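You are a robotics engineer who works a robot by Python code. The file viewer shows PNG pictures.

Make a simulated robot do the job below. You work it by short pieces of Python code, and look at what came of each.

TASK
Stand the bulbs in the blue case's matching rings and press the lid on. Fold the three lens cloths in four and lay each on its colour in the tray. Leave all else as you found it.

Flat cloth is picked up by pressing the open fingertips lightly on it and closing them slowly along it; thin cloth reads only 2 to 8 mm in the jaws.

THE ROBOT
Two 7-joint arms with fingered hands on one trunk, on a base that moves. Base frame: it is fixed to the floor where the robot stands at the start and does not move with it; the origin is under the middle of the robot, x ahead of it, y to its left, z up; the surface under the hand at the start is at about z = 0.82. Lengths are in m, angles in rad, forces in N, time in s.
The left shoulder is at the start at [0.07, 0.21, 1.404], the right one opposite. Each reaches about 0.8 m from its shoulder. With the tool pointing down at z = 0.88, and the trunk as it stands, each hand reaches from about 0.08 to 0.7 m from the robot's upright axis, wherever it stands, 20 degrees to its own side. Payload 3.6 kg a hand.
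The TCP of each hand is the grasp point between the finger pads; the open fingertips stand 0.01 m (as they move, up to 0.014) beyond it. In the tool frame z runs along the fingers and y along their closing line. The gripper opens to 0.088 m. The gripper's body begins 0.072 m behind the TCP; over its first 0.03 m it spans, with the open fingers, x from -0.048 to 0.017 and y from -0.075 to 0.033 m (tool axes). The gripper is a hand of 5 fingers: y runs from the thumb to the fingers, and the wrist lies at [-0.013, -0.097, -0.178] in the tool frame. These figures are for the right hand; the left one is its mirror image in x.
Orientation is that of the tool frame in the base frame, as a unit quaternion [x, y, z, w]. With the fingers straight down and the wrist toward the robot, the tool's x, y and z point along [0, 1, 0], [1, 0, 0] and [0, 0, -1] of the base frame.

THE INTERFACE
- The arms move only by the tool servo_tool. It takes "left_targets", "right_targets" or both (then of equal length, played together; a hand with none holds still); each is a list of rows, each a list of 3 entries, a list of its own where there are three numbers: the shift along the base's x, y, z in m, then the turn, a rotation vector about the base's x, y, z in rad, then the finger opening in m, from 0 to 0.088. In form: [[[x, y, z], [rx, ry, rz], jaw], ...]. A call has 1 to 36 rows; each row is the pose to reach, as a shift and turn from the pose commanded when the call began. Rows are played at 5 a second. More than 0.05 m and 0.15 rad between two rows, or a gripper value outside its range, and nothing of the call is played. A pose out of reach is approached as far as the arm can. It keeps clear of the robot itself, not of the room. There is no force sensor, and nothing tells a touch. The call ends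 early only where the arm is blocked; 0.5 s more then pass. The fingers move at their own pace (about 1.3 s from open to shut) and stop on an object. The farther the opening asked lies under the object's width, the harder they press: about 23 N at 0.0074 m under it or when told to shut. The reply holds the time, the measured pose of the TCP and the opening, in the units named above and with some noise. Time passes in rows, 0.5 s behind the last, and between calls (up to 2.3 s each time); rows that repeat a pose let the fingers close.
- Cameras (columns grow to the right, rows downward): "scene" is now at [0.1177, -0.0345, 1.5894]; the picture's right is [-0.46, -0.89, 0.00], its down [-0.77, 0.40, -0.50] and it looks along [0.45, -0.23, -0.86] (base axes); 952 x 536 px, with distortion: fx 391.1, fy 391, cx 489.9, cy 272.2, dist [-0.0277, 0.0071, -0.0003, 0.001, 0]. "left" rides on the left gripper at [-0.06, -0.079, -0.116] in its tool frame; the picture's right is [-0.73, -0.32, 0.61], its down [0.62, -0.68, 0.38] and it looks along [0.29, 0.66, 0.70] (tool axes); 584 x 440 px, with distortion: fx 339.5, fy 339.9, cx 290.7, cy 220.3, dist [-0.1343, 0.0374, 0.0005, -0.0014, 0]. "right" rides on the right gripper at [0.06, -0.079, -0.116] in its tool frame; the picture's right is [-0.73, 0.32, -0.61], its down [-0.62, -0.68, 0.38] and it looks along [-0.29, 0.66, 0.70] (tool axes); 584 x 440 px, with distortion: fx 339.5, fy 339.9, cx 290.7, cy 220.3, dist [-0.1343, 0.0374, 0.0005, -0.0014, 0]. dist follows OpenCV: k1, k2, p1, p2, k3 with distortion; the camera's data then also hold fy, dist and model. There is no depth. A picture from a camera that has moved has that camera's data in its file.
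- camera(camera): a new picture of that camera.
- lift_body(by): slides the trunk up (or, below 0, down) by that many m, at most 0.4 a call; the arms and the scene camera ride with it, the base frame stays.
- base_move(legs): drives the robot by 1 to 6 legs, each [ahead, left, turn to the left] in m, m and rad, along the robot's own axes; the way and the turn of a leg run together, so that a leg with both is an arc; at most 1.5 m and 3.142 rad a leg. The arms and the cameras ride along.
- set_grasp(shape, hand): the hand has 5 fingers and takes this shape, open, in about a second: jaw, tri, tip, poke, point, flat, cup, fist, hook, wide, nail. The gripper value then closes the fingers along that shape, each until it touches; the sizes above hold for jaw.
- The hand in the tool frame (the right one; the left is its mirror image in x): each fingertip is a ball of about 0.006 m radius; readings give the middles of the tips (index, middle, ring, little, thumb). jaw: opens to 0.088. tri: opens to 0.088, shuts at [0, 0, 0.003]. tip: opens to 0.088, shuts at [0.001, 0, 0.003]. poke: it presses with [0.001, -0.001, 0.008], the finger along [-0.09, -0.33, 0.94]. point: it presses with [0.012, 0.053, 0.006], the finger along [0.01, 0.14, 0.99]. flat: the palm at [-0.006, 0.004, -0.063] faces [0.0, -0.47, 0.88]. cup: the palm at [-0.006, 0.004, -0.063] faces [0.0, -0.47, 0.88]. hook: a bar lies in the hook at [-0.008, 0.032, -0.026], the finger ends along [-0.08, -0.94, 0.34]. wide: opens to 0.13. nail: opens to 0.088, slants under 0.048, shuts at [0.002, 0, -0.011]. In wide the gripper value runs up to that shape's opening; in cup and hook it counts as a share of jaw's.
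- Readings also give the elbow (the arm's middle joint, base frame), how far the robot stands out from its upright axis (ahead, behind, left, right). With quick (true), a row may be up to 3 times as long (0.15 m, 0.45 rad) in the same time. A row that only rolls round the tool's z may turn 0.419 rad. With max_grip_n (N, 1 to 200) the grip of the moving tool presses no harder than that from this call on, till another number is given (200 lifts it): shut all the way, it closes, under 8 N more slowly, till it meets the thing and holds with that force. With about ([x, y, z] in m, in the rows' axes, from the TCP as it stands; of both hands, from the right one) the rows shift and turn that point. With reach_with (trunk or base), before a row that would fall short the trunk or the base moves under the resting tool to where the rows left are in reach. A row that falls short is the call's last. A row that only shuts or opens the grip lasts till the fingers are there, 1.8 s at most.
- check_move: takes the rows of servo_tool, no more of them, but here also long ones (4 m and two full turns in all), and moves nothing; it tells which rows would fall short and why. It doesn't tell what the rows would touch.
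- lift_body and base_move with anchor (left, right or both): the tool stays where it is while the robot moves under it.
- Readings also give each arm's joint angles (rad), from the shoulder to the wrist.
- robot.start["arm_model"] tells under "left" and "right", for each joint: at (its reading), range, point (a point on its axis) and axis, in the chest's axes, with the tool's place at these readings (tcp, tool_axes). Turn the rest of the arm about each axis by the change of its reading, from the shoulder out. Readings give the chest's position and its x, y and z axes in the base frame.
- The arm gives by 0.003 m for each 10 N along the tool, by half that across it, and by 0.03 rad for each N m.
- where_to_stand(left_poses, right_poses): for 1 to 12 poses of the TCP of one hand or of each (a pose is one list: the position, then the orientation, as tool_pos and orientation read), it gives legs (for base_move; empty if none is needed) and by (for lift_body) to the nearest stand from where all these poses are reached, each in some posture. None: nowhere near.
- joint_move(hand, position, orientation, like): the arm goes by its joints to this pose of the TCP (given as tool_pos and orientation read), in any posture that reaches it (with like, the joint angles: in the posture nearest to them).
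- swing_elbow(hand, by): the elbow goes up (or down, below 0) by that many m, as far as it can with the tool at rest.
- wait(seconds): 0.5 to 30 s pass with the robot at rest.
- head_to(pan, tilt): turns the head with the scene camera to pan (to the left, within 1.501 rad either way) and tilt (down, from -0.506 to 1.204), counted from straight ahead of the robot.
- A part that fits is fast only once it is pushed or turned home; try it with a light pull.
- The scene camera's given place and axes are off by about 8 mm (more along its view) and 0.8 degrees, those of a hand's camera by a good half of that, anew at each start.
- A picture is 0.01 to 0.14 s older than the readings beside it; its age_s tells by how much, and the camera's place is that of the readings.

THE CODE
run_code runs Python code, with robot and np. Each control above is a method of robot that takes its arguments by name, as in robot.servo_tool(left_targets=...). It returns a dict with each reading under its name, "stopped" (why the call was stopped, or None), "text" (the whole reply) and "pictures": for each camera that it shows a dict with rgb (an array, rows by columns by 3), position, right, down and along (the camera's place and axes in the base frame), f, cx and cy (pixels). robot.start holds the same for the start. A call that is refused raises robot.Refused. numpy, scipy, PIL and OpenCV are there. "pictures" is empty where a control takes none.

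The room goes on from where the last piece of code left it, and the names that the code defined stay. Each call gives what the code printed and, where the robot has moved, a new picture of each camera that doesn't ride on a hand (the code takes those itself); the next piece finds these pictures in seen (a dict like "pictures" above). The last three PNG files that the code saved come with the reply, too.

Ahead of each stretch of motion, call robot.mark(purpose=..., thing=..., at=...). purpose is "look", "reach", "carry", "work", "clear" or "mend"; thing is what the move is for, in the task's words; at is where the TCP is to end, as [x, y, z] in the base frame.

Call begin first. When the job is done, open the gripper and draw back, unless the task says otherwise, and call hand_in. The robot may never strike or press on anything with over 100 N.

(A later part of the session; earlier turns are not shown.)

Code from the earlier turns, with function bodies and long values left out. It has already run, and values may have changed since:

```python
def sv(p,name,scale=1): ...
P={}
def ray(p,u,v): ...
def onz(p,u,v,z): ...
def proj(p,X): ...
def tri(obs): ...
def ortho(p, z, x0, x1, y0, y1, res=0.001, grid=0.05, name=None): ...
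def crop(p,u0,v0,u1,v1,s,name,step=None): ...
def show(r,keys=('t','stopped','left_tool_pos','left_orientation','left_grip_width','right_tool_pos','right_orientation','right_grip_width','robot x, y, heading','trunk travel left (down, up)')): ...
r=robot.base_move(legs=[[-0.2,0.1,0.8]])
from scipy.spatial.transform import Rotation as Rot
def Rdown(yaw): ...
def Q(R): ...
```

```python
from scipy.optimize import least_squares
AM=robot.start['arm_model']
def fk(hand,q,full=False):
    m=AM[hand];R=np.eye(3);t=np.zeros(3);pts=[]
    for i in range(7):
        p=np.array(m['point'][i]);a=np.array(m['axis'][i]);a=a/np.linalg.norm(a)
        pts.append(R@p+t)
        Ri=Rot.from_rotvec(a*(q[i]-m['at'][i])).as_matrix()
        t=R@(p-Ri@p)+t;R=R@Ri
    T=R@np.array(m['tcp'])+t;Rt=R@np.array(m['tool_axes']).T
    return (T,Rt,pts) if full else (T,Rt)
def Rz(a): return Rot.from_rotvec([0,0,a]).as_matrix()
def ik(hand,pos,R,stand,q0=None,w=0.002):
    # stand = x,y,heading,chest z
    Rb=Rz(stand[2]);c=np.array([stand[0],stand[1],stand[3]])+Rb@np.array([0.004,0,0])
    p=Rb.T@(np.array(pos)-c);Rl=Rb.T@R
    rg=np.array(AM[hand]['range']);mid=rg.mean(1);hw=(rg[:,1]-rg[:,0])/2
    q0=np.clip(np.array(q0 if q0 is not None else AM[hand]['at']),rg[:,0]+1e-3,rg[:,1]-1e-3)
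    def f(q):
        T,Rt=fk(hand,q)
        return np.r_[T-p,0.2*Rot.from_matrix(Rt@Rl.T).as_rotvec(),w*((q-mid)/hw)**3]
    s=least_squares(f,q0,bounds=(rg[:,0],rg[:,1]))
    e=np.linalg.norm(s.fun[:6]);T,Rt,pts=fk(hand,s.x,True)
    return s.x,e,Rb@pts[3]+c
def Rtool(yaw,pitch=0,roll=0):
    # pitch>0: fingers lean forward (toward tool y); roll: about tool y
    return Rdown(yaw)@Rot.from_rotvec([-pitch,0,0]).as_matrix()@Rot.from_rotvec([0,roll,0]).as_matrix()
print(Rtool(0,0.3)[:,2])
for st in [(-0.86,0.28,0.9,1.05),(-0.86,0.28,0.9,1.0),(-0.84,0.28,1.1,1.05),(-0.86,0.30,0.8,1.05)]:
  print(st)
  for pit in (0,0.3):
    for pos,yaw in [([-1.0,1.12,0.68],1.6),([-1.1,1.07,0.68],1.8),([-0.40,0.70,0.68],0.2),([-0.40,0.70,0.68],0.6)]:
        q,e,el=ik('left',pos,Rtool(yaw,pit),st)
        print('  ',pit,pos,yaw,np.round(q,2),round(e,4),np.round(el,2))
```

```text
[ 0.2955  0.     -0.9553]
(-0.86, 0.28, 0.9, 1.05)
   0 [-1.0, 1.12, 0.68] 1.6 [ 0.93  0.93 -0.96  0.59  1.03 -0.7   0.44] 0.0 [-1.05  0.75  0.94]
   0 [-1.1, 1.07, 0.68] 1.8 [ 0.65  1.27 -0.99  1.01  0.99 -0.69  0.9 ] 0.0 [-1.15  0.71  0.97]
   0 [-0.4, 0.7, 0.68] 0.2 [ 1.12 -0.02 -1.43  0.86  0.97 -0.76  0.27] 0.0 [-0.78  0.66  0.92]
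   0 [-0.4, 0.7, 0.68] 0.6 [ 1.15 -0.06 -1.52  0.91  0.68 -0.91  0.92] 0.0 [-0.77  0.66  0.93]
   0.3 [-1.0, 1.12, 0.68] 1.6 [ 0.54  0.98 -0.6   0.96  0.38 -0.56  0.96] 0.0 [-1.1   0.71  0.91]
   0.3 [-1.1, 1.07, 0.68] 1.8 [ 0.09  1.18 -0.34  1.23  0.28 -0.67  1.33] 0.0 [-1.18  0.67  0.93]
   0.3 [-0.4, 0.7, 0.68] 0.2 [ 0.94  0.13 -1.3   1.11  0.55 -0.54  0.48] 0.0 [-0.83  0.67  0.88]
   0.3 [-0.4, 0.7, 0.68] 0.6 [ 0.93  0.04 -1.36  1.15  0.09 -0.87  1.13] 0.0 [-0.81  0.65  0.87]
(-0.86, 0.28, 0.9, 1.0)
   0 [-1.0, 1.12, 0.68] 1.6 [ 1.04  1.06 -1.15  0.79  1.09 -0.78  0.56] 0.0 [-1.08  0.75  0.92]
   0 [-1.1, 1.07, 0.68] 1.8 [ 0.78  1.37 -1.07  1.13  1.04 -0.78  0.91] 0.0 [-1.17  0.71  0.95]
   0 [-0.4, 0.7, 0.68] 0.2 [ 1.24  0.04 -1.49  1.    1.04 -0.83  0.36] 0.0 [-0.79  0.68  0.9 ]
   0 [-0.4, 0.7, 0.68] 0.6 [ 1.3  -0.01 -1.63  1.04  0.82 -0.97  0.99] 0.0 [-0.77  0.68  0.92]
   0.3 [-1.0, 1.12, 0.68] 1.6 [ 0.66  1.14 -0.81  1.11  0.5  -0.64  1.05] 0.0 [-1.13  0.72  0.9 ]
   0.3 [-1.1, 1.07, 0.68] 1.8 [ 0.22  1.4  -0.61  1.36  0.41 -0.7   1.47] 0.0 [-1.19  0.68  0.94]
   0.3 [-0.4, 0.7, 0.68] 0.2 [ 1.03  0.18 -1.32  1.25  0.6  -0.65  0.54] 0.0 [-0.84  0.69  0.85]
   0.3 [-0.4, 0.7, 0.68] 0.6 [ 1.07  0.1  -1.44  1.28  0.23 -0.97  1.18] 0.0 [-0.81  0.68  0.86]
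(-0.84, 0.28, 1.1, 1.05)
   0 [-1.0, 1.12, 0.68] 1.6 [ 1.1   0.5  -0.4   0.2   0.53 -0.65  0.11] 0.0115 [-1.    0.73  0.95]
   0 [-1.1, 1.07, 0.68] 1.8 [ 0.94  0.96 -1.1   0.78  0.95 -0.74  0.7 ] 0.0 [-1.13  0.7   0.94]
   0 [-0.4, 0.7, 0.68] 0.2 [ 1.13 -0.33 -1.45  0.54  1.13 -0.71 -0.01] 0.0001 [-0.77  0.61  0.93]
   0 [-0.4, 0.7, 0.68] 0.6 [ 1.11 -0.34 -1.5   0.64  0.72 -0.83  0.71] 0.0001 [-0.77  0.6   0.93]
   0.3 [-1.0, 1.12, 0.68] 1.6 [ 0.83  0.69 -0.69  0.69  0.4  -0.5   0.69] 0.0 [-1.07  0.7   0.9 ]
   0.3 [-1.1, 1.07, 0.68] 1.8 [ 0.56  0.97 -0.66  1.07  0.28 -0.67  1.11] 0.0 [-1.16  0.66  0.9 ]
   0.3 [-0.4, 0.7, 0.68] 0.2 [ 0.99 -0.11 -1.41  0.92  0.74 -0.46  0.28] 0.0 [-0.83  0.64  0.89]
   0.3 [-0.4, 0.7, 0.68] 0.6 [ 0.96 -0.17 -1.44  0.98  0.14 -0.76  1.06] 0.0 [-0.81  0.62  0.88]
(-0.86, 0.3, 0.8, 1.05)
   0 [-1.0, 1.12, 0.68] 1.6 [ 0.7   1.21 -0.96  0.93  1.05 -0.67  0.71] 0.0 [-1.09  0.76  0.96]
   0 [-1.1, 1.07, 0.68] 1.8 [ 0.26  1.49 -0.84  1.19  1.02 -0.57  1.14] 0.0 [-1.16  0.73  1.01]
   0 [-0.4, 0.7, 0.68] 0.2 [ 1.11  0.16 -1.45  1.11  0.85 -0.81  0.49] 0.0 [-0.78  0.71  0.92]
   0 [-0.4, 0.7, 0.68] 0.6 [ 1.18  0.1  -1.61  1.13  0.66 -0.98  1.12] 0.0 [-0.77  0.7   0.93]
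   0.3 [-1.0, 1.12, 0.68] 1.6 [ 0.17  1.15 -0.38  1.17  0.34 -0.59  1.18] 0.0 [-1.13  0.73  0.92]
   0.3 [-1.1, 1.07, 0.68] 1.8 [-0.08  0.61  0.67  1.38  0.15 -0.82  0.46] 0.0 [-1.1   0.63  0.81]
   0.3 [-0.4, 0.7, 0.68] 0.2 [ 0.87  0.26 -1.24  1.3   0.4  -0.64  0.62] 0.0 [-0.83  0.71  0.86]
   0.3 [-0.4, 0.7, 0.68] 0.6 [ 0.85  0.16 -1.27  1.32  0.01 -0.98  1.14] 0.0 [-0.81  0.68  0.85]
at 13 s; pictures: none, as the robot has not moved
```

```python
def leg_to(cur,tgt):
    th=tgt[2]-cur[2]
    d=Rz(-cur[2])[:2,:2]@(np.array(tgt[:2])-np.array(cur[:2]))
    if abs(th)<1e-6: return [float(d[0]),float(d[1]),0.0]
    s=np.sin(th)/th;c=(1-np.cos(th))/th
    a=np.linalg.solve([[s,-c],[c,s]],d)
    return [float(a[0]),float(a[1]),float(th)]
robot.mark(purpose='reach',thing='bulbs on the cart',at=[-0.53,0.74,1.06])
robot.head_to(pan=0.55,tilt=0.95)
t0=r['t']
lg=leg_to(r['robot x, y, heading'],(-0.86,0.27,0.9));print(lg)
r=robot.base_move(legs=[lg]);show(r);print(r['stands out'])
```

```text
[-0.23092017860996397, 0.6520418622625287, 0.10299999999999998]
{'t': 18.5, 'stopped': None, 'left_tool_pos': [-0.5318, 0.7457, 1.0614], 'left_orientation': [0.328, 0.945, -0.001, 0.0], 'left_grip_width': 0.0873, 'right_tool_pos': [-0.3593, 0.4332, 1.0235], 'right_orientation': [0.329, 0.944, -0.002, 0.001], 'right_grip_width': 0.0879, 'robot x, y, heading': [-0.8608, 0.2699, 0.905], 'trunk travel left (down, up)': [-0.94, 0.0]}
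[0.638, 0.267, 0.339, 0.457]
at 18 s; pictures: scene
```

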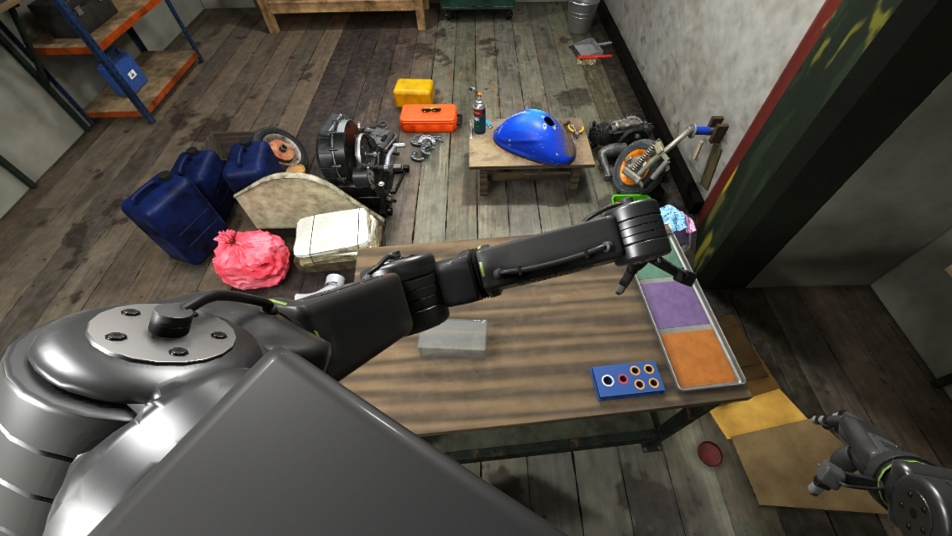

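```python
def cam(c): return robot.camera(camera=c)['pictures'][c]
P['s6']=seen['scene'];P['l6']=cam('left');P['r6']=cam('right');R6=r
robot.mark(purpose='reach',thing='bulbs on the cart',at=[-0.53,0.745,0.76])
r=robot.lift_body(by=-0.30);show(r);print(r['stands out'],r['chest position'],r['left_elbow'],r['right_elbow'])
P['l7']=cam('left');P['r7']=cam('right');R7=r
sv(np.hstack([P['l6']['rgb'],P['r6']['rgb']]),'a.png');sv(np.hstack([P['l7']['rgb'],P['r7']['rgb']]),'b.png')
```

```text
{'t': 22.6, 'stopped': None, 'left_tool_pos': [-0.5279, 0.7432, 0.7621], 'left_orientation': [0.328, 0.945, -0.001, -0.001], 'left_grip_width': 0.0873, 'right_tool_pos': [-0.3563, 0.4328, 0.7216], 'right_orientation': [0.329, 0.944, 0.0, -0.002], 'right_grip_width': 0.0879, 'robot x, y, heading': [-0.8598, 0.2724, 0.904], 'trunk travel left (down, up)': [-0.64, 0.3]}
[0.638, 0.267, 0.336, 0.46] [-0.8553, 0.2725, 1.1037] [-0.89, 0.6594, 0.8883] [-0.5182, 0.0811, 0.851]
at 23 s; pictures: scene, a.png, b.png
```

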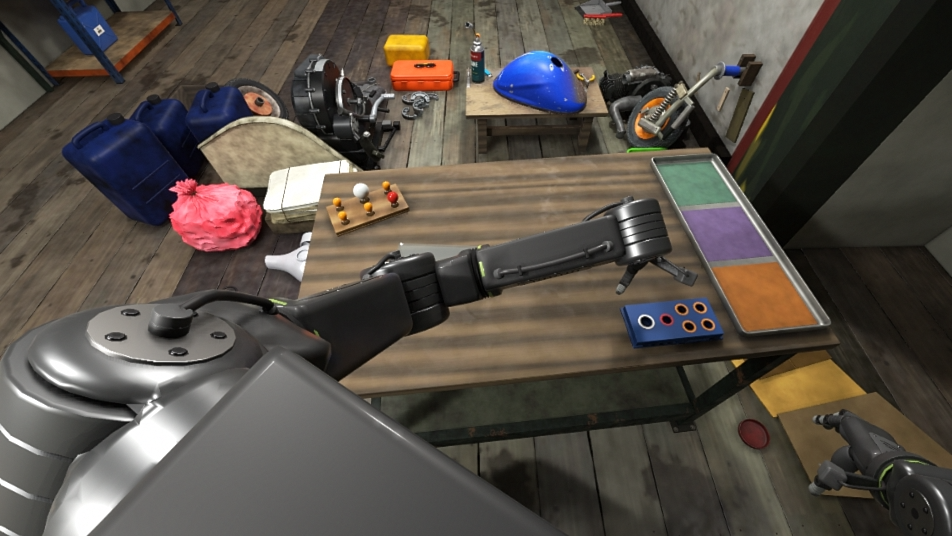

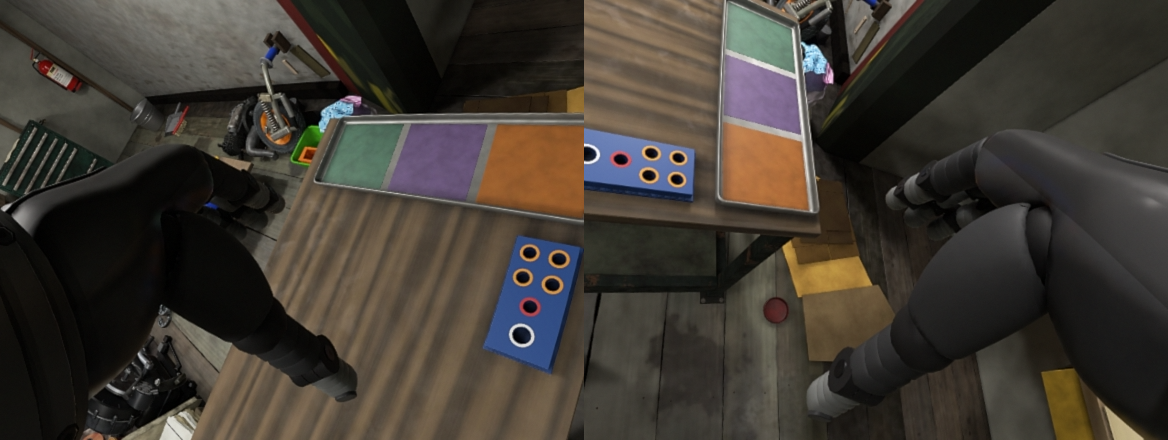

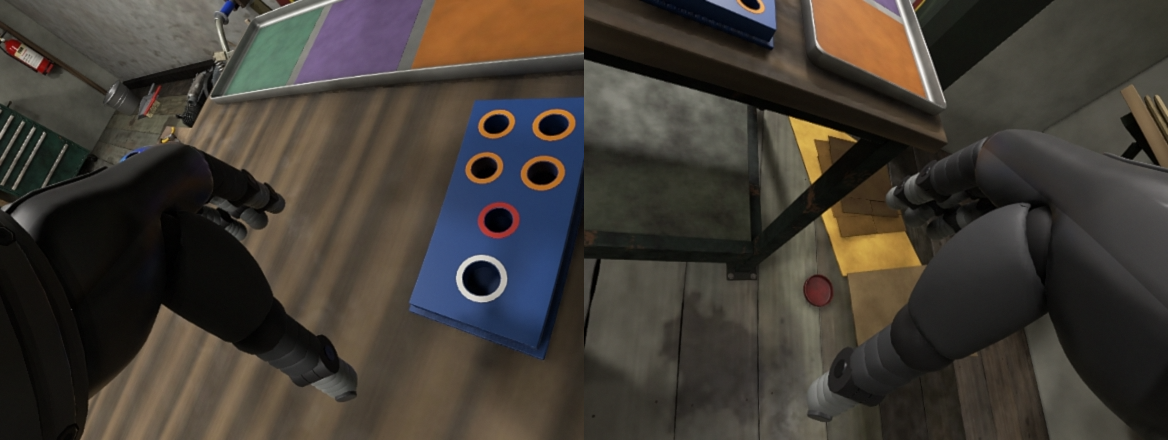

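```python
P['s7']=seen['scene']
crop(P['s7'],315,165,425,245,10,'a.png')
crop(P['s7'],610,285,740,360,9,'b.png')
crop(P['l7'],390,80,584,380,4,'c.png')
for k in ('l6','l7','r6','s6','s7'): print(k,{kk:v for kk,v in P[k].items() if kk in('position','right','down','along','age_s')})
```

```text
l6 {'position': array([-0.5336,  0.6477,  1.1779]), 'right': array([ 0.3694, -0.7051, -0.6054]), 'down': array([-0.9117, -0.1489, -0.3829]), 'along': array([ 0.1799,  0.6933, -0.6978]), 'age_s': 0.044}
l7 {'position': array([-0.5306,  0.6462,  0.8788]), 'right': array([ 0.3682, -0.7041, -0.6073]), 'down': array([-0.9125, -0.1482, -0.3813]), 'along': array([ 0.1785,  0.6946, -0.697 ]), 'age_s': 0.041}
r6 {'position': array([-0.454 ,  0.4102,  1.1392]), 'right': array([ 0.7693, -0.1962,  0.608 ]), 'down': array([ 0.067 , -0.9217, -0.3821]), 'along': array([ 0.6353,  0.3346, -0.696 ]), 'age_s': 0.036}
s6 {'position': array([-0.8193,  0.3931,  1.5966]), 'right': array([ 0.9928, -0.1195,  0.0012]), 'down': array([-0.0964, -0.8074, -0.5821]), 'along': array([ 0.0706,  0.5778, -0.8131]), 'age_s': 0.029}
s7 {'position': array([-0.8147,  0.3915,  1.2965]), 'right': array([ 0.9928, -0.1199, -0.0018]), 'down': array([-0.0985, -0.807 , -0.5823]), 'along': array([ 0.0683,  0.5783, -0.8129]), 'age_s': 0.025}
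at 23 s; pictures: a.png, b.png, c.png
```

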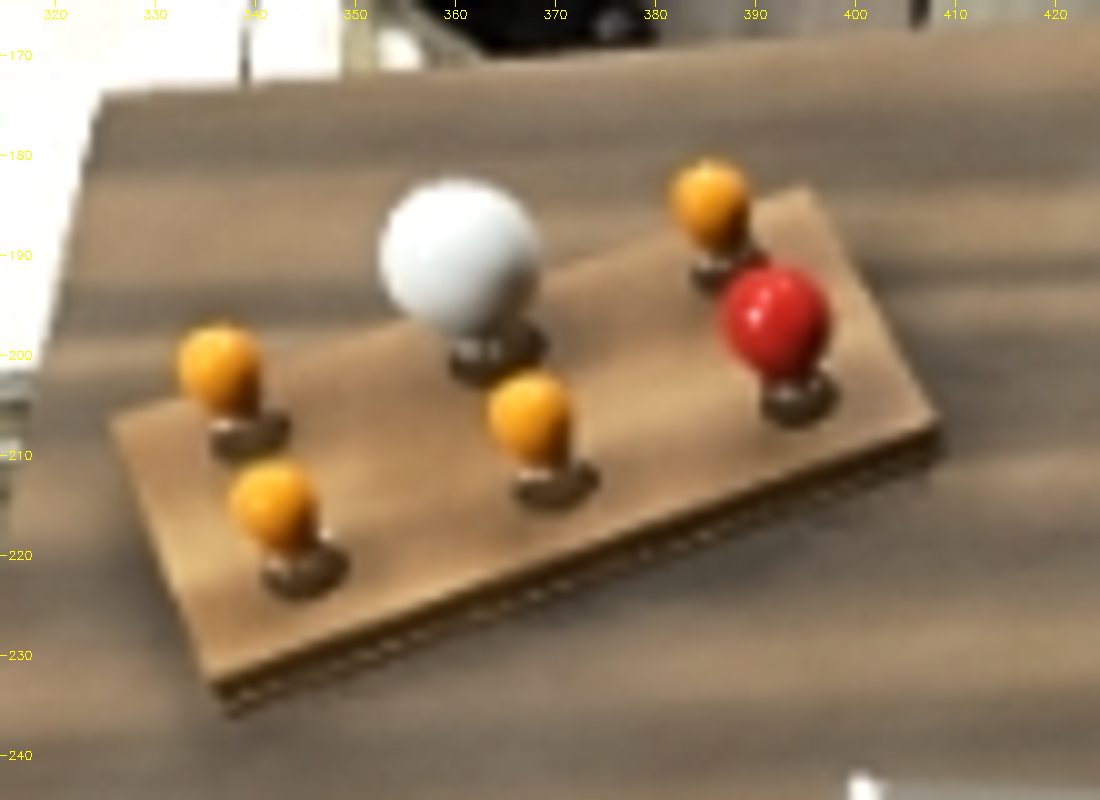

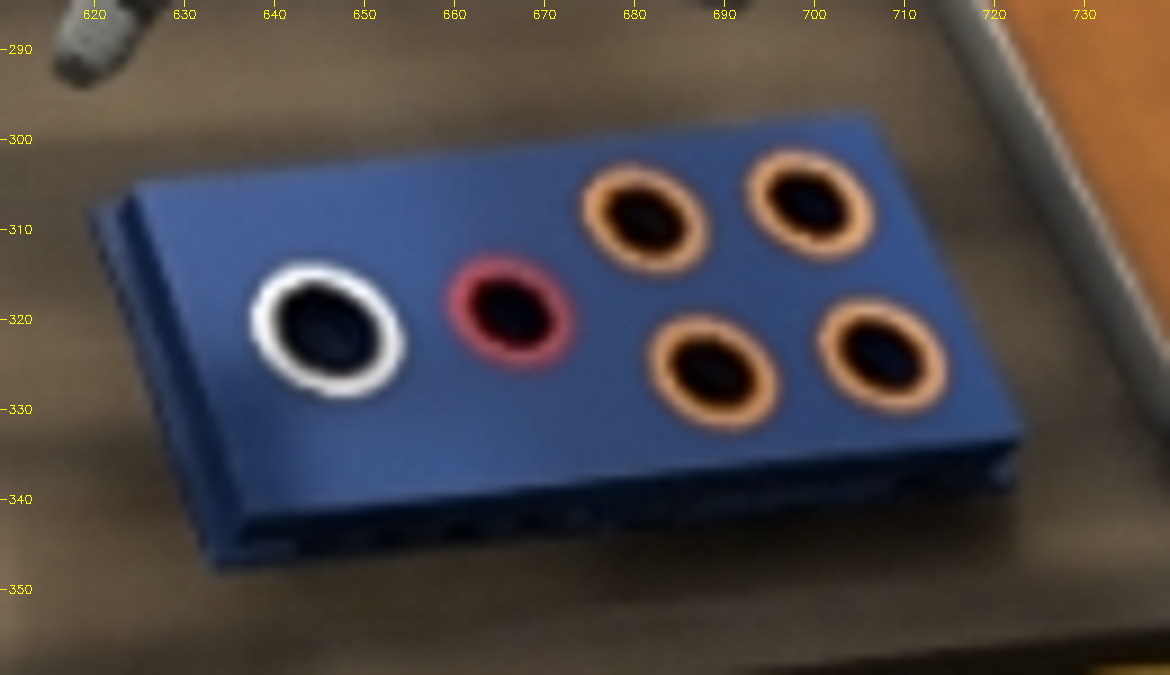

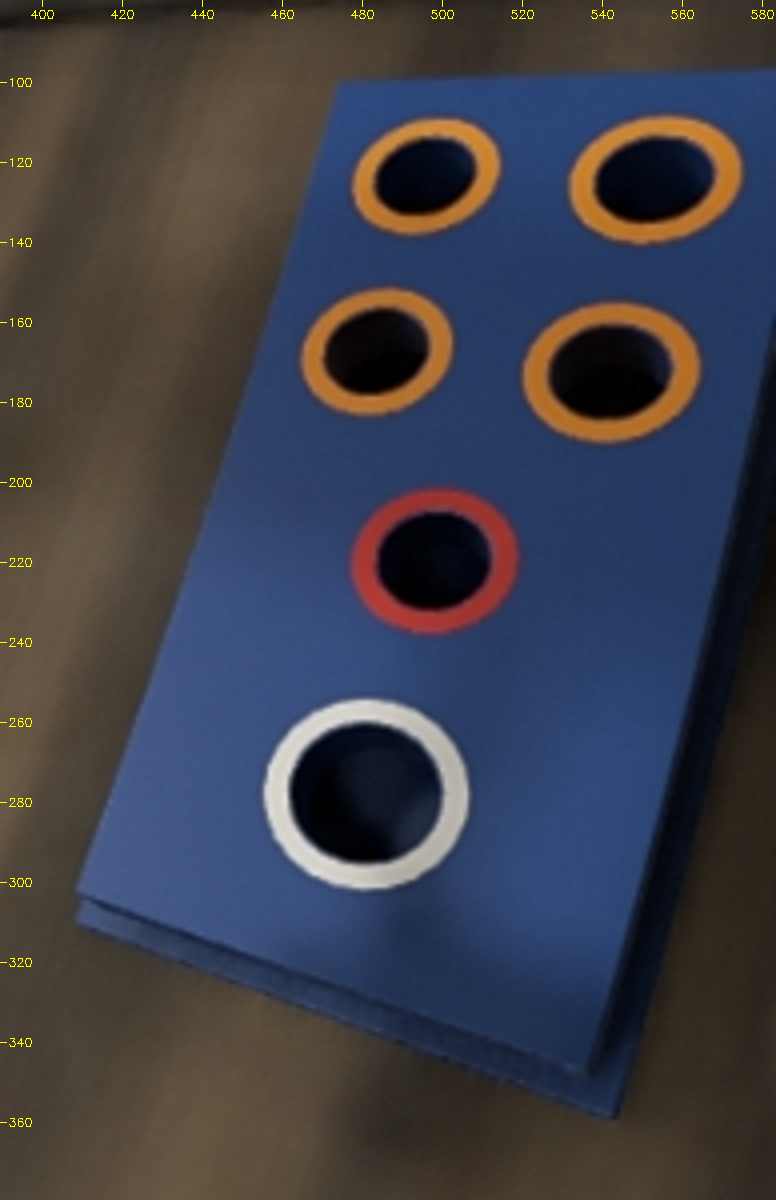

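```python
from scipy import ndimage as ndi
def samp(p,X):
    uv=proj(p,X.reshape(-1,3))
    out=np.stack([ndi.map_coordinates(p['rgb'][:,:,c].astype(float),[uv[:,1],uv[:,0]],order=1,mode='constant',cval=np.nan) for c in range(3)],1)
    return out.reshape(X.shape[:-1]+(3,))
def fitcirc(xy):
    for it in range(4):
        A=np.c_[2*xy,np.ones(len(xy))];s=np.linalg.lstsq(A,(xy**2).sum(1),rcond=None)[0]
        c=s[:2];rr=np.sqrt(s[2]+c@c);e=np.linalg.norm(xy-c,axis=1)-rr
        k=np.abs(e)<max(2.5*np.std(e),1e-5);xy=xy[k]
    return c,rr,np.std(e)
def ring(p,u,v,z,rm):
    c=onz(p,u,v,z)
    for it in range(3):
        an=np.linspace(0,2*np.pi,60,endpoint=False);rs=np.arange(rm-0.0055,rm+0.0055,0.0001)
        X=c+np.stack([np.outer(np.cos(an),rs),np.outer(np.sin(an),rs),np.zeros((60,len(rs)))],2)
        S=samp(p,X)[:,:,0];pts=[];ro=[];ri=[]
        for i in range(60):
            s=S[i]
            if np.isnan(s).any() or s.max()-s.min()<40: continue
            j=s.argmax();to=(s[j]+s[-1])/2;ti=(s[j]+s[0])/2
            a=j
            while a<len(rs)-1 and s[a]>to:a+=1
            b=j
            while b>0 and s[b]>ti:b-=1
            pts.append(c[:2]+(rs[a]+rs[b])/2*np.array([np.cos(an[i]),np.sin(an[i])]));ro.append(rs[a]);ri.append(rs[b])
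        cc,rr,e=fitcirc(np.array(pts));c=np.r_[cc,z]
    return proj(p,c)[0],np.median(ri),np.median(ro),e,len(pts)
names=['W','R','A1','A2','A3','A4']  # A1 far-left, A2 far-right, A3 near-left, A4 near-right
g={'l7':[(481,278),(498,220),(484,167),(496,123),(542,172),(553,124)],
   'l6':[(521,335),(530,306),(522,277),(530,252),(552,285),(559,259)],
   's7':[(646,321),(666,319),(681,309),(699.5,307),(689,326),(707.5,324)],
   's6':[(607.5,380),(622.5,379),(635,370),(649,369),(640,384),(654,383)],
   'r6':[(5,155),(37,159),(67,153),(94,158),(65,175),(93,179)]}
OBS={}
for k in g:
    for n,(u,v) in zip(names,g[k]):
        try:
            uv,ri,ro,e,m=ring(P[k],u,v,0.655,0.0135 if n=='W' else 0.0105)
            OBS[(k,n)]=uv;print(k,n,np.round(uv,2),round(ri,4),round(ro,4),round(e,5),m)
        except Exception as ex: print(k,n,ex)
for n in names:
    for ks in (('l6','l7'),('s6','s7'),('l7','s7'),('l7','r6')):
        if all((k,n) in OBS for k in ks): print(n,ks,tri([(P[k],*OBS[(k,n)]) for k in ks]))
```

```text
l7 W [480.45 277.6 ] 0.0112 0.015 5e-05 60
l7 R [497.73 219.48] 0.0086 0.0125 4e-05 60
l7 A1 [483.43 167.21] 0.0086 0.0125 4e-05 60
l7 A2 [495.65 123.4 ] 0.0085 0.0126 4e-05 60
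l7 A3 [541.73 172.32] 0.0086 0.0125 4e-05 60
l7 A4 [552.78 124.22] 0.0086 0.0125 5e-05 60
l6 W [521.08 334.87] 0.0109 0.015 6e-05 60
l6 R [529.53 306.28] 0.0081 0.0127 4e-05 60
l6 A1 [522.35 276.86] 0.0082 0.0126 5e-05 60
l6 A2 [529.17 252.3 ] 0.0082 0.0126 6e-05 60
l6 A3 [551.86 284.27] 0.0083 0.0126 4e-05 60
l6 A4 [558.53 258.55] 0.0083 0.0126 7e-05 60
s7 W [645.84 321.17] 0.0107 0.0154 9e-05 60
s7 R [666.27 319.18] 0.0078 0.0131 0.0001 60
s7 A1 [681.22 308.93] 0.0079 0.013 9e-05 60
s7 A2 [699.48 307.11] 0.0079 0.0129 8e-05 60
s7 A3 [688.77 325.88] 0.008 0.0128 9e-05 60
s7 A4 [707.54 324.  ] 0.008 0.0128 6e-05 60
s6 W [607.39 380.05] 0.0105 0.0156 0.00013 60
s6 R [622.7  378.34] 0.0075 0.0133 0.00011 60
s6 A1 [634.61 370.01] 0.0076 0.0131 0.00011 60
s6 A2 [648.44 368.51] 0.0076 0.0131 9e-05 60
s6 A3 [639.15 383.92] 0.0078 0.013 9e-05 60
s6 A4 [653.32 382.37] 0.0076 0.0131 0.00011 60
r6 W [  1.84 153.35] 0.0113 0.0156 7e-05 33
r6 R [ 36.45 158.83] 0.0083 0.0132 6e-05 60
r6 A1 [ 67.09 152.64] 0.0084 0.013 5e-05 60
r6 A2 [ 94.08 157.37] 0.0082 0.013 7e-05 60
r6 A3 [ 64.7  174.88] 0.0084 0.013 6e-05 60
r6 A4 [ 92.63 178.99] 0.0083 0.013 5e-05 60
W ('l6', 'l7') (array([-0.485 ,  0.6965,  0.6588]), [array([ 0.3, -0.1]), array([-0.5,  0.3])])
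W ('s6', 's7') (array([-0.4894,  0.6991,  0.6601]), [array([-0., -0.]), array([0.1, 0. ])])
W ('l7', 's7') (array([-0.486 ,  0.6989,  0.6564]), [array([-4.1,  1.8]), array([1.3, 0.9])])
W ('l7', 'r6') (array([-0.4905,  0.6904,  0.6801]), [array([1.3, 2.7]), array([ 1.2, -0.6])])
R ('l6', 'l7') (array([-0.4463,  0.6954,  0.6592]), [array([ 0.3, -0.1]), array([-0.4,  0.1])])
R ('s6', 's7') (array([-0.4502,  0.6986,  0.6598]), [array([0., 0.]), array([ 0., -0.])])
R ('l7', 's7') (array([-0.4501,  0.6955,  0.6636]), [array([-3.2,  2.9]), array([1.5, 0.5])])
R ('l7', 'r6') (array([-0.453 ,  0.6911,  0.6759]), [array([0.5, 0.7]), array([ 0.3, -0.2])])
A1 ('l6', 'l7') (array([-0.4098,  0.7124,  0.6589]), [array([ 0.3, -0.1]), array([-0.4,  0.1])])
A1 ('s6', 's7') (array([-0.4139,  0.7159,  0.6602]), [array([-0., -0.]), array([0.1, 0. ])])
A1 ('l7', 's7') (array([-0.4219,  0.7073,  0.6767]), [array([-1.7,  3.3]), array([ 1.4, -0. ])])
A1 ('l7', 'r6') (array([-0.4171,  0.7083,  0.6733]), [array([-0.7, -0.7]), array([-0.3,  0.4])])
A2 ('l6', 'l7') (array([-0.3739,  0.7113,  0.6587]), [array([ 0.2, -0.1]), array([-0.4,  0.1])])
A2 ('s6', 's7') (array([-0.3781,  0.7151,  0.6607]), [array([-0., -0.]), array([0.1, 0. ])])
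A2 ('l7', 's7') (array([-0.3942,  0.7029,  0.6857]), [array([0.1, 1.6]), array([ 0.5, -0.3])])
A2 ('l7', 'r6') (array([-0.3811,  0.7087,  0.6702]), [array([-1.2, -1.1]), array([-0.5,  0.6])])
A3 ('l6', 'l7') (array([-0.411 ,  0.6764,  0.6592]), [array([ 0.2, -0. ]), array([-0.4,  0. ])])
A3 ('s6', 's7') (array([-0.4148,  0.6797,  0.6606]), [array([-0., -0.]), array([0.1, 0. ])])
A3 ('l7', 's7') (array([-0.4195,  0.6748,  0.6714]), [array([-1.2,  2.9]), array([ 1.1, -0.1])])
A3 ('l7', 'r6') (array([-0.4176,  0.6744,  0.6711]), [array([0.2, 0.2]), array([ 0.1, -0.1])])
A4 ('l6', 'l7') (array([-0.3751,  0.6754,  0.659 ]), [array([ 0.2, -0. ]), array([-0.4,  0. ])])
A4 ('s6', 's7') (array([-0.3785,  0.6792,  0.6603]), [array([ 0., -0.]), array([0., 0.])])
A4 ('l7', 's7') (array([-0.3873,  0.673 ,  0.6747]), [array([-0.1,  1.5]), array([ 0.5, -0.2])])
A4 ('l7', 'r6') (array([-0.3815,  0.6742,  0.6685]), [array([-0.4, -0.4]), array([-0.2,  0.2])])
at 23 s; pictures: none, as the robot has not moved
```

```python
def corr(p,c):
    # mount correction c = (dx,dy,dz,rx,ry,rz) in the camera's own axes
    R=np.array([p['right'],p['down'],p['along']],float).T
    U,_,Vt=np.linalg.svd(R);R=U@Vt
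    q=dict(p);q['position']=np.array(p['position'])+R@c[:3]
    R2=R@Rot.from_rotvec(c[3:]).as_matrix();q['right'],q['down'],q['along']=R2.T
    return q
CAL={'s':np.zeros(6),'l':np.zeros(6),'r':np.zeros(6)}
def C(k): return corr(P[k],CAL[k[0]]) if isinstance(k,str) else k
bn=['b1','b2','bR','b3','bW','b4']
for n,uv in zip(bn,[(341.8,214.6),(367.4,205.7),(392.1,196.4),(336.3,201.0),(360.2,190.0),(385.5,184.5)]): OBS[('s7',n)]=np.array(uv)
for n,uv in zip(bn,[(380.0,202.4),(394.8,202.6),(410.2,202.6),(383.1,194.6),(397.6,193.3),(412.8,194.9)]): OBS[('s5',n)]=np.array(uv)
for n,uv in zip(bn,[(126.2,244.8),(145.7,239.2),(164.3,233.0),(127.9,235.1),(145.3,228.6),(165.7,224.6)]): OBS[('s3',n)]=np.array(uv)
for n,(u,v) in zip(names,[(278.5,322.3),(292.4,321.6),(306.7,315.7),(319.3,315.2),(303.8,326.8),(316.6,326.2)]):
    OBS[('s3',n)]=ring(P['s3'],u,v,0.659,0.0135 if n=='W' else 0.0105)[0]
OBS.pop(('r6','W'),None)
PT={}
TOOLOBS=[]   # (picture key, point in base frame, uv, sigma)
def BA(verbose=True,skip=(),sp=0.0004,sr=0.001,spx=0.3):
    obs={k:v for k,v in OBS.items() if k[0] not in skip and k[1] not in skip}
    pn=sorted({n for k,n in obs});pn=[n for n in pn if sum(1 for k,m in obs if m==n)>=2]
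    obs={k:v for k,v in obs.items() if k[1] in pn}
    ks=sorted({k for k,n in obs})
    for n in pn:
        if n not in PT: PT[n]=tri([(C(k),*obs[(k,m)]) for k,m in obs if m==n])[0]
    x0=np.r_[CAL['s'],CAL['l'],CAL['r'],np.zeros(6*len(ks)),np.concatenate([PT[n] for n in pn])]
    by={k:[n for kk,n in obs if kk==k] for k in ks}
    def f(x):
        cal={'s':x[:6],'l':x[6:12],'r':x[12:18]};X=dict(zip(pn,x[18+6*len(ks):].reshape(-1,3)));res=[]
        for i,k in enumerate(ks):
            d=x[18+6*i:24+6*i]
            p=corr(P[k],cal[k[0]]+d)
            res.append(((proj(p,[X[n] for n in by[k]])-np.array([obs[(k,n)] for n in by[k]]))/spx).ravel())
            m=P[k].get('sig',1.0)
            res.append(d/np.r_[[sp*m]*3,[sr*m]*3])
        for k,Xw,uv,sg in TOOLOBS:
            res.append((proj(corr(P[k],cal[k[0]]),Xw)[0]-uv)/sg)
        res.append(cal['s']/np.r_[0.005,0.005,0.008,[0.01]*3]);res.append(cal['l']/np.r_[0.003,0.003,0.005,[0.006]*3]);res.append(cal['r']/np.r_[0.003,0.003,0.005,[0.006]*3])
        return np.concatenate(res)
    s=least_squares(f,x0,x_scale=0.001,loss='soft_l1',f_scale=2.0);x=s.x
    CAL['s'],CAL['l'],CAL['r']=x[:6],x[6:12],x[12:18]
    for n,X in zip(pn,x[18+6*len(ks):].reshape(-1,3)):PT[n]=X
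    cov=np.linalg.inv(s.jac.T@s.jac);sd=np.sqrt(np.diag(cov))
    if verbose:
        print('cost',2*s.cost,'n',len(s.fun)-len(x))
        for i,c in enumerate('slr'):print(c,CAL[c],sd[6*i:6*i+6])
        for i,n in enumerate(pn):print(n,PT[n],sd[18+6*len(ks)+3*i:][:3])
        for i,k in enumerate(ks):print(k,x[18+6*i:24+6*i])
BA()
```

```text
cost 15.051251884075079 n 70
s [ 0.0015  0.0001 -0.0026 -0.0006  0.006   0.0114] [0.0033 0.0032 0.0039 0.0029 0.0026 0.0019]
l [-0.0013  0.0008 -0.0073  0.0011  0.0017 -0.0004] [0.0023 0.0023 0.0035 0.0032 0.0027 0.003 ]
r [-0.0001  0.0024  0.0057 -0.0045  0.0019 -0.0038] [0.0025 0.0026 0.004  0.005  0.0049 0.0049]
A1 [-0.4115  0.7076  0.6639] [0.0024 0.0025 0.0034]
A2 [-0.3756  0.7066  0.6638] [0.0024 0.0025 0.0034]
A3 [-0.4127  0.6716  0.664 ] [0.0024 0.0025 0.0034]
A4 [-0.3766  0.6706  0.6637] [0.0024 0.0025 0.0034]
R [-0.4481  0.6907  0.6642] [0.0024 0.0025 0.0034]
W [-0.487   0.6918  0.664 ] [0.0024 0.0025 0.0035]
b1 [-1.0572  1.0238  0.6822] [0.0034 0.0043 0.0056]
b2 [-1.0027  1.043   0.6831] [0.0031 0.0042 0.0053]
b3 [-1.0735  1.0688  0.6821] [0.0035 0.0046 0.0057]
b4 [-0.9644  1.1077  0.6831] [0.003  0.0042 0.0052]
bR [-0.9479  1.0625  0.6859] [0.0029 0.004  0.0051]
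bW [-1.0192  1.088   0.69  ] [0.0032 0.0044 0.0054]
l6 [ 0. -0. -0.  0.  0. -0.]
l7 [-0.  0. -0. -0.  0.  0.]
r6 [-0.      0.      0.     -0.0001  0.0001 -0.0001]
s3 [-0.     -0.     -0.      0.0002 -0.0004 -0.0002]
s5 [ 0.0001  0.      0.     -0.0003  0.0008  0.0002]
s6 [-0.      0.      0.     -0.     -0.0001  0.    ]
s7 [-0.     -0.     -0.      0.0001 -0.0002  0.0001]
at 23 s; pictures: none, as the robot has not moved
```

```python
from scipy.spatial.transform import Slerp
ST={'r':r}
def upd(r): ST['r']=r; return r
def pose(h,r=None):
    r=r or ST['r'];return np.array(r[h+'_tool_pos'],float),Rot.from_quat(r[h+'_orientation']).as_matrix()
JAW={'left':0.088,'right':0.088}
def stand(r=None):
    r=r or ST['r'];return (*r['robot x, y, heading'],r['chest position'][2])
def dense(p0,R0,j0,wps,rad=0.03):
    # polyline with rounded corners -> dense samples (pos, R, jaw, speed limit)
    ps=[np.array(p0)]+[np.array(w[0],float) for w in wps]
    Rs=[R0];js=[j0];vs=[]
    for w in wps:
        Rs.append(Rs[-1] if len(w)<2 or w[1] is None else w[1]);js.append(js[-1] if len(w)<3 or w[2] is None else w[2]);vs.append(0.045 if len(w)<4 or w[3] is None else w[3])
    n=len(wps);N=200;u=np.linspace(0,n,n*N+1)
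    Pp=np.stack([np.interp(u,np.arange(n+1),[p[i] for p in ps]) for i in range(3)],1)
    for i in range(1,n):
        La=np.linalg.norm(ps[i]-ps[i-1]);Lb=np.linalg.norm(ps[i+1]-ps[i])
        if La<1e-4 or Lb<1e-4 or rad<=0: continue
        d=min(rad,0.45*La,0.45*Lb);a=int(N*d/La);b=int(N*d/Lb)
        if a<1 or b<1: continue
        A=Pp[i*N-a].copy();B=Pp[i*N+b].copy()
        t=np.r_[np.linspace(0,0.5,a+1)[:-1],np.linspace(0.5,1,b+1)][:,None]
        Pp[i*N-a:i*N+b+1]=(1-t)**2*A+2*t*(1-t)*ps[i]+t**2*B
    RR=Slerp(np.arange(n+1),Rot.from_matrix(np.array(Rs)))(u)
    return Pp,RR,np.interp(u,np.arange(n+1),js),np.array(vs)[np.minimum(u.astype(int),n-1)]
def timing(D,acc=0.02,wmax=0.13):
    # D: list of dense paths played together; returns sample indices
    ds=np.max([np.maximum(np.linalg.norm(np.diff(d[0],axis=0),axis=1),(d[1][1:]*d[1][:-1].inv()).magnitude()*0.045/wmax) for d in D],0)+1e-7
    v=np.min([d[3] for d in D],0).astype(float);v[0]=min(v[0],0.004);v[-1]=min(v[-1],0.003)
    for i in range(1,len(v)): v[i]=min(v[i],np.sqrt(v[i-1]**2+2*acc*ds[i-1]))
    for i in range(len(v)-2,-1,-1): v[i]=min(v[i],np.sqrt(v[i+1]**2+2*acc*ds[i]))
    T=np.r_[0,np.cumsum(ds/((v[1:]+v[:-1])/2))];n=max(1,int(np.ceil(T[-1]-0.05)))
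    idx=np.searchsorted(T,np.linspace(0,T[-1],n+1)[1:]-1e-9);idx[-1]=len(T)-1
    return np.minimum(idx,len(T)-1)
CMD={}
def cmdpose(h): return CMD[h] if h in CMD else pose(h)
def plan(left=None,right=None,rad=0.03,acc=0.02):
    W={h:w for h,w in (('left',left),('right',right)) if w is not None}
    D={h:dense(*cmdpose(h),JAW[h],w,rad) for h,w in W.items()}
    idx=timing(list(D.values()),acc)
    return {h:[(d[0][i],d[1][int(i)].as_matrix(),float(d[2][i])) for i in idx] for h,d in D.items()}
def rows(h,seq):
    p0,R0=cmdpose(h)
    return [[(p-p0).tolist(),Rot.from_matrix(R@R0.T).as_rotvec().tolist(),float(np.clip(j,0,0.13))] for p,R,j in seq]
def play(S,**kw):
    n=len(next(iter(S.values())))
    for a in range(0,n,36):
        r=upd(robot.servo_tool(**{h+'_targets':rows(h,s[a:a+36]) for h,s in S.items()},**kw))
        for h,s in S.items():
            e=s[a:a+36][-1];CMD[h]=(e[0].copy(),e[1].copy());JAW[h]=e[2]
        if r['stopped']:
            print('STOPPED',r['stopped'])
            for h in S: CMD.pop(h,None)
            break
    return r
def go(left=None,right=None,rad=0.03,acc=0.02,**kw): return play(plan(left,right,rad,acc),**kw)
def chk(left=None,right=None):
    a={}
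    for h,w in (('left',left),('right',right)):
        if w is not None: a[h+'_targets']=rows(h,[(np.array(x[0],float),x[1],0.05) for x in w])
    return robot.check_move(**a)['text']
def grip(h,j,**kw):
    p,R=cmdpose(h);return play({h:[(p,R,j)]},**kw)
def err(h):
    p,R=pose(h);pc,Rc=cmdpose(h);print(h,'at',p,'err',p-pc,Rot.from_matrix(R@Rc.T).as_rotvec(),'grip',ST['r'][h+'_grip_width'])
def snap(c,key,n=4):
    rs=[robot.camera(camera=c) for i in range(n)];ps=[x['pictures'][c] for x in rs];p=dict(ps[-1])
    for k in ('position','right','down','along'): p[k]=np.mean([q[k] for q in ps],0)
    p['rgb']=np.clip(np.mean([q['rgb'].astype(float) for q in ps],0)+0.5,0,255).astype(np.uint8)
    p['sd']=np.std([q['position'] for q in ps],0),np.std([q['along'] for q in ps],0)
    for h in ('left','right'):
        if h+'_tool_pos' in rs[0]:
            p[h]=(np.mean([x[h+'_tool_pos'] for x in rs],0),Rot.from_quat([x[h+'_orientation'] for x in rs]).mean().as_matrix())
            p[h+'_tips']=np.mean([x[h+'_fingertips'] for x in rs],0)
    P[key]=p;return p
p=snap('left','ltest');print(p['sd'],p.get('left'))
x=robot.camera(camera='left');print(x.keys(),x['t'])
print(R7['left_orientation'])
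for pit in (0.0,0.2,0.3):
  print('pitch',pit)
  for n,yaw in [('bR',1.55),('b4',1.55),('b3',1.8),('bW',1.7),('A4',0.8),('R',0.8),('W',1.0)]:
    X=PT[n].copy();X[2]=0.69
    q,e,el=ik('left',X,Rtool(yaw,pit),stand())
    print(n,np.round(q,2),round(e,4),chk(left=[(X+[0,0,0.06],Rtool(yaw,pit)),(X,Rtool(yaw,pit))])[:230].replace('\n',' '))
```

```text
(array([0., 0., 0.]), array([0., 0., 0.])) None
Traceback (most recent call last):
  File "code16", line 79, in <module>
    x=robot.camera(camera='left');print(x.keys(),x['t'])
                                                 ~^^^^^
KeyError: 't'
at 23 s; pictures: none, as the robot has not moved
```

```python
print(x.keys(),x['text'])
print(P['ltest']['position'],P['l7']['position'],P['ltest']['along'],P['l7']['along'])
print(R7['left_orientation'],R7['left_tool_pos'])
def toolcam(p,h,r=None):
    T,R=pose(h,r);return R.T@(p['position']-T),R.T@np.array([p['right'],p['down'],p['along']]).T
print(toolcam(P['l7'],'left',R7));print(toolcam(P['l6'],'left',R6))
print(np.std(P['ltest']['rgb'].astype(float)-P['l7']['rgb']))
for pit in (0.0,0.2,0.3):
  print('pitch',pit)
  for n,yaw in [('bR',1.55),('b4',1.55),('b3',1.8),('bW',1.7),('A4',0.8),('R',0.8),('W',1.0)]:
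    X=PT[n].copy();X[2]=0.69
    q,e,el=ik('left',X,Rtool(yaw,pit),stand())
    print(n,np.round(q,2),round(e,4),chk(left=[(X+[0,0,0.06],Rtool(yaw,pit)),(X,Rtool(yaw,pit))])[:230].replace('\n',' '))
```

```text
dict_keys(['stopped', 'text', 'taken', 'pictures']) taken
[-0.5306  0.6462  0.8788] [-0.5306  0.6462  0.8788] [ 0.1785  0.6946 -0.697 ] [ 0.1785  0.6946 -0.697 ]
[0.328, 0.945, -0.001, -0.001] [-0.5279, 0.7432, 0.7621]
(array([-0.0578, -0.0781, -0.1166]), array([[-0.726 ,  0.624 ,  0.2894],
       [-0.323 , -0.6807,  0.6576],
       [ 0.6072,  0.3838,  0.6957]]))
(array([-0.0594, -0.0783, -0.1163]), array([[-0.7264,  0.6237,  0.2888],
       [-0.3235, -0.681 ,  0.657 ],
       [ 0.6065,  0.3838,  0.6964]]))
1.442900496420286
pitch 0.0
bR [ 0.78  0.98 -1.04  0.94  0.82 -0.7   0.84] 0.0 every row is in reach left fingertips at the last pose, as now bent (base frame): [[-0.944, 1.113, 0.688], [-0.958, 1.114, 0.687], [-0.972, 1.114, 0.69], [-0.985, 1.113, 0.706], [-0.952, 1.014, 0.688]]
b4 [ 0.94  0.69 -0.67  0.28  0.87 -0.6   0.2 ] 0.0003 every row is in reach left fingertips at the last pose, as now bent (base frame): [[-0.961, 1.158, 0.688], [-0.975, 1.159, 0.687], [-0.989, 1.16, 0.69], [-1.002, 1.158, 0.706], [-0.968, 1.059, 0.688]]
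b3 [ 0.66  1.09 -0.95  0.83  0.9  -0.66  0.88] 0.0 every row is in reach left fingertips at the last pose, as now bent (base frame): [[-1.082, 1.119, 0.688], [-1.096, 1.117, 0.687], [-1.11, 1.114, 0.69], [-1.122, 1.109, 0.706], [-1.065, 1.021, 0.688]]
bW [ 0.78  0.95 -0.94  0.69  0.9  -0.66  0.7 ] 0.0 every row is in reach left fingertips at the last pose, as now bent (base frame): [[-1.023, 1.139, 0.688], [-1.037, 1.138, 0.687], [-1.051, 1.136, 0.69], [-1.064, 1.132, 0.706], [-1.015, 1.04, 0.688]]
A4 [ 1.05 -0.39 -1.44  0.38  0.51 -0.81  1.01] 0.0002 every row is in reach left fingertips at the last pose, as now bent (base frame): [[-0.341, 0.704, 0.688], [-0.351, 0.714, 0.687], [-0.361, 0.724, 0.69], [-0.371, 0.731, 0.706], [-0.414, 0.636, 0.688]]
R [ 1.07  0.04 -1.59  1.08  0.5  -1.02  1.26] 0.0 every row is in reach left fingertips at the last pose, as now bent (base frame): [[-0.413, 0.724, 0.688], [-0.422, 0.734, 0.687], [-0.432, 0.744, 0.69], [-0.443, 0.752, 0.706], [-0.485, 0.656, 0.688]]
W [ 1.18  0.11 -1.82  1.26  0.57 -1.15  1.64] 0.0 every row is in reach left fingertips at the last pose, as now bent (base frame): [[-0.459, 0.732, 0.688], [-0.47, 0.74, 0.687], [-0.482, 0.748, 0.69], [-0.494, 0.753, 0.706], [-0.517, 0.651, 0.688]]
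pitch 0.2
bR [ 0.52  0.97 -0.74  1.1   0.37 -0.65  1.11] 0.0 every row is in reach left fingertips at the last pose, as now bent (base frame): [[-0.944, 1.112, 0.697], [-0.958, 1.114, 0.697], [-0.972, 1.113, 0.699], [-0.985, 1.108, 0.715], [-0.951, 1.015, 0.678]]
b4 [ 0.68  0.84 -0.68  0.73  0.53 -0.51  0.74] 0.0 every row is in reach left fingertips at the last pose, as now bent (base frame): [[-0.961, 1.157, 0.697], [-0.975, 1.159, 0.697], [-0.989, 1.159, 0.699], [-1.002, 1.154, 0.715], [-0.968, 1.06, 0.678]]
b3 [ 0.36  1.07 -0.58  1.02  0.39 -0.64  1.2 ] 0.0 every row is in reach left fingertips at the last pose, as now bent (base frame): [[-1.082, 1.118, 0.697], [-1.096, 1.116, 0.697], [-1.11, 1.113, 0.699], [-1.121, 1.105, 0.715], [-1.065, 1.023, 0.678]]
bW [ 0.53  0.97 -0.67  0.91  0.42 -0.61  1.05] 0.0 every row is in reach left fingertips at the last pose, as now bent (base frame): [[-1.023, 1.138, 0.697], [-1.037, 1.137, 0.697], [-1.051, 1.135, 0.699], [-1.063, 1.128, 0.715], [-1.015, 1.041, 0.678]]
A4 [ 0.95 -0.24 -1.43  0.69  0.11 -0.88  1.3 ] 0.0 every row is in reach left fingertips at the last pose, as now bent (base frame): [[-0.342, 0.703, 0.697], [-0.351, 0.714, 0.697], [-0.361, 0.723, 0.699], [-0.374, 0.728, 0.715], [-0.413, 0.637, 0.678]]
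R [ 0.82  0.07 -1.33  1.2   0.02 -1.05  1.25] 0.0 every row is in reach left fingertips at the last pose, as now bent (base frame): [[-0.413, 0.723, 0.697], [-0.422, 0.734, 0.697], [-0.433, 0.743, 0.699], [-0.446, 0.749, 0.715], [-0.485, 0.657, 0.678]]
W [ 0.45 -0.05 -0.82  1.34 -0.4  -1.18  1.01] 0.0 every row is in reach left fingertips at the last pose, as now bent (base frame): [[-0.459, 0.731, 0.697], [-0.47, 0.74, 0.697], [-0.482, 0.747, 0.699], [-0.496, 0.749, 0.715], [-0.516, 0.652, 0.678]]
pitch 0.3
bR [ 0.32  0.82 -0.33  1.15  0.12 -0.65  1.  ] 0.0 every row is in reach left fingertips at the last pose, as now bent (base frame): [[-0.944, 1.111, 0.702], [-0.958, 1.113, 0.701], [-0.972, 1.112, 0.704], [-0.986, 1.106, 0.719], [-0.951, 1.016, 0.674]]
b4 [ 0.54  0.78 -0.42  0.81  0.26 -0.48  0.8 ] 0.0 every row is in reach left fingertips at the last pose, as now bent (base frame): [[-0.961, 1.156, 0.702], [-0.975, 1.158, 0.701], [-0.989, 1.157, 0.704], [-1.002, 1.151, 0.719], [-0.968, 1.062, 0.674]]
b3 [ 0.18  0.73  0.14  1.07  0.05 -0.67  0.81] 0.0 every row is in reach left fingertips at the last pose, as now bent (base frame): [[-1.082, 1.117, 0.702], [-1.096, 1.115, 0.701], [-1.109, 1.111, 0.704], [-1.12, 1.102, 0.719], [-1.065, 1.024, 0.674]]
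bW [ 0.34  0.8  -0.18  0.97  0.11 -0.61  0.92] 0.0 every row is in reach left fingertips at the last pose, as now bent (base frame): [[-1.023, 1.137, 0.702], [-1.037, 1.136, 0.701], [-1.051, 1.134, 0.704], [-1.063, 1.125, 0.719], [-1.016, 1.042, 0.674]]
A4 [ 0.89 -0.22 -1.4   0.76 -0.09 -0.88  1.39] 0.0 every row is in reach left fingertips at the last pose, as now bent (base frame): [[-0.342, 0.702, 0.702], [-0.352, 0.713, 0.701], [-0.362, 0.722, 0.704], [-0.376, 0.726, 0.719], [-0.412, 0.638, 0.674]]
R [ 0.67  0.05 -1.15  1.23 -0.23 -1.01  1.18] 0.0 every row is in reach left fingertips at the last pose, as now bent (base frame): [[-0.414, 0.722, 0.702], [-0.423, 0.733, 0.701], [-0.434, 0.742, 0.704], [-0.448, 0.747, 0.719], [-0.484, 0.658, 0.674]]
W [ 0.4  -0.05 -0.82  1.35 -0.54 -1.12  1.07] 0.0 every row is in reach left fingertips at the last pose, as now bent (base frame): [[-0.46, 0.73, 0.702], [-0.471, 0.739, 0.701], [-0.483, 0.746, 0.704], [-0.498, 0.747, 0.719], [-0.515, 0.653, 0.674]]
at 23 s; pictures: scene
```

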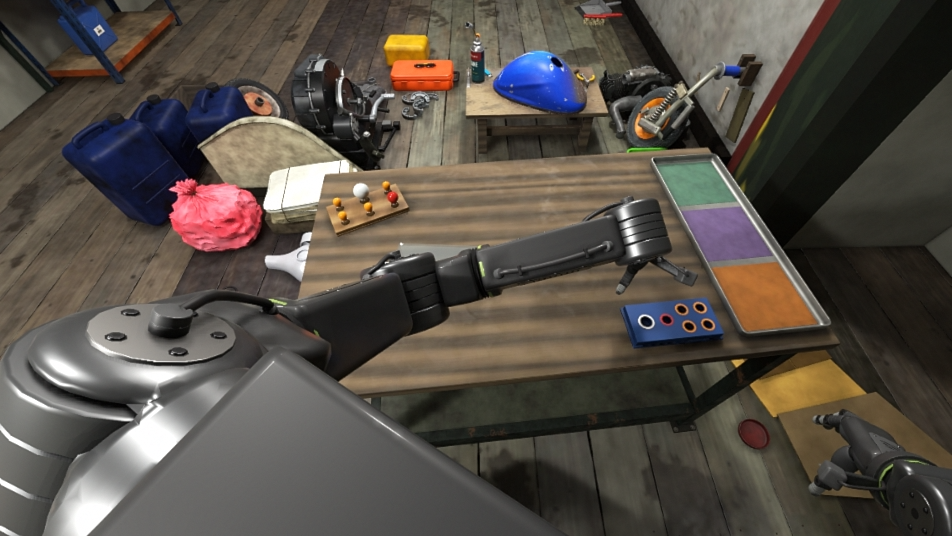

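```python
MOUNT={'left':[toolcam(P['l6'],'left',R6)],'right':[toolcam(P['r6'],'right',R6),toolcam(P['r7'],'right',R7)]}
MOUNT['left'].append(toolcam(P['l7'],'left',R7))
def snap(c,key,n=3):
    ps=[cam(c) for i in range(n)];p=dict(ps[-1])
    p['rgb']=np.clip(np.mean([q['rgb'].astype(float) for q in ps],0)+0.5,0,255).astype(np.uint8)
    p['r']={k:v for k,v in ST['r'].items() if k not in('pictures','text')}
    if c!='scene': MOUNT[c].append(toolcam(p,c))
    P[key]=p;return p
robot.mark(purpose='reach',thing='red bulb',at=(PT['bR']+[0,0,0.055]).tolist())
r=upd(robot.set_grasp(shape='tri',hand='left'));print(r['left_fingertips'],r['left_tool_pos'],r['left_orientation'])
CMD.clear()
PIT=0.12
go(left=[(PT['bR']+[0.02,-0.02,0.085],Rtool(1.55,PIT),0.05),(PT['bR']+[0,0,0.055],None,0.045)])
err('left');print(ST['r']['left_fingertips'],ST['r']['left_joint angles'])
p=snap('left','l8');sv(p,'a.png',2);print(MOUNT['left'][-1])
```

```text
[[-0.0071, 0.0486, 0.0017], [0.0075, 0.0499, 0.0028], [0.0216, -0.0061, -0.0423], [0.0308, -0.0069, -0.0463], [-0.0002, -0.0498, 0.0009]] [-0.5292, 0.7448, 0.7614] [0.328, 0.945, -0.001, -0.001]
left at [-0.949   1.062   0.7406] err [-0.0011 -0.0005 -0.0003] [ 0.0001 -0.0024 -0.0054] grip 0.0442
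[[-0.0073, 0.0278, 0.004], [0.0073, 0.0287, 0.0034], [0.0215, -0.0058, -0.0463], [0.0296, -0.0072, -0.052], [-0.0001, -0.0296, 0.0029]] [0.475, 0.997, -0.496, 1.216, 0.534, -0.85, 0.836]
(array([-0.0615, -0.0785, -0.1181]), array([[-0.727 ,  0.6215,  0.292 ],
       [-0.3198, -0.6826,  0.657 ],
       [ 0.6076,  0.3842,  0.695 ]]))
at 28 s; pictures: scene, a.png
```

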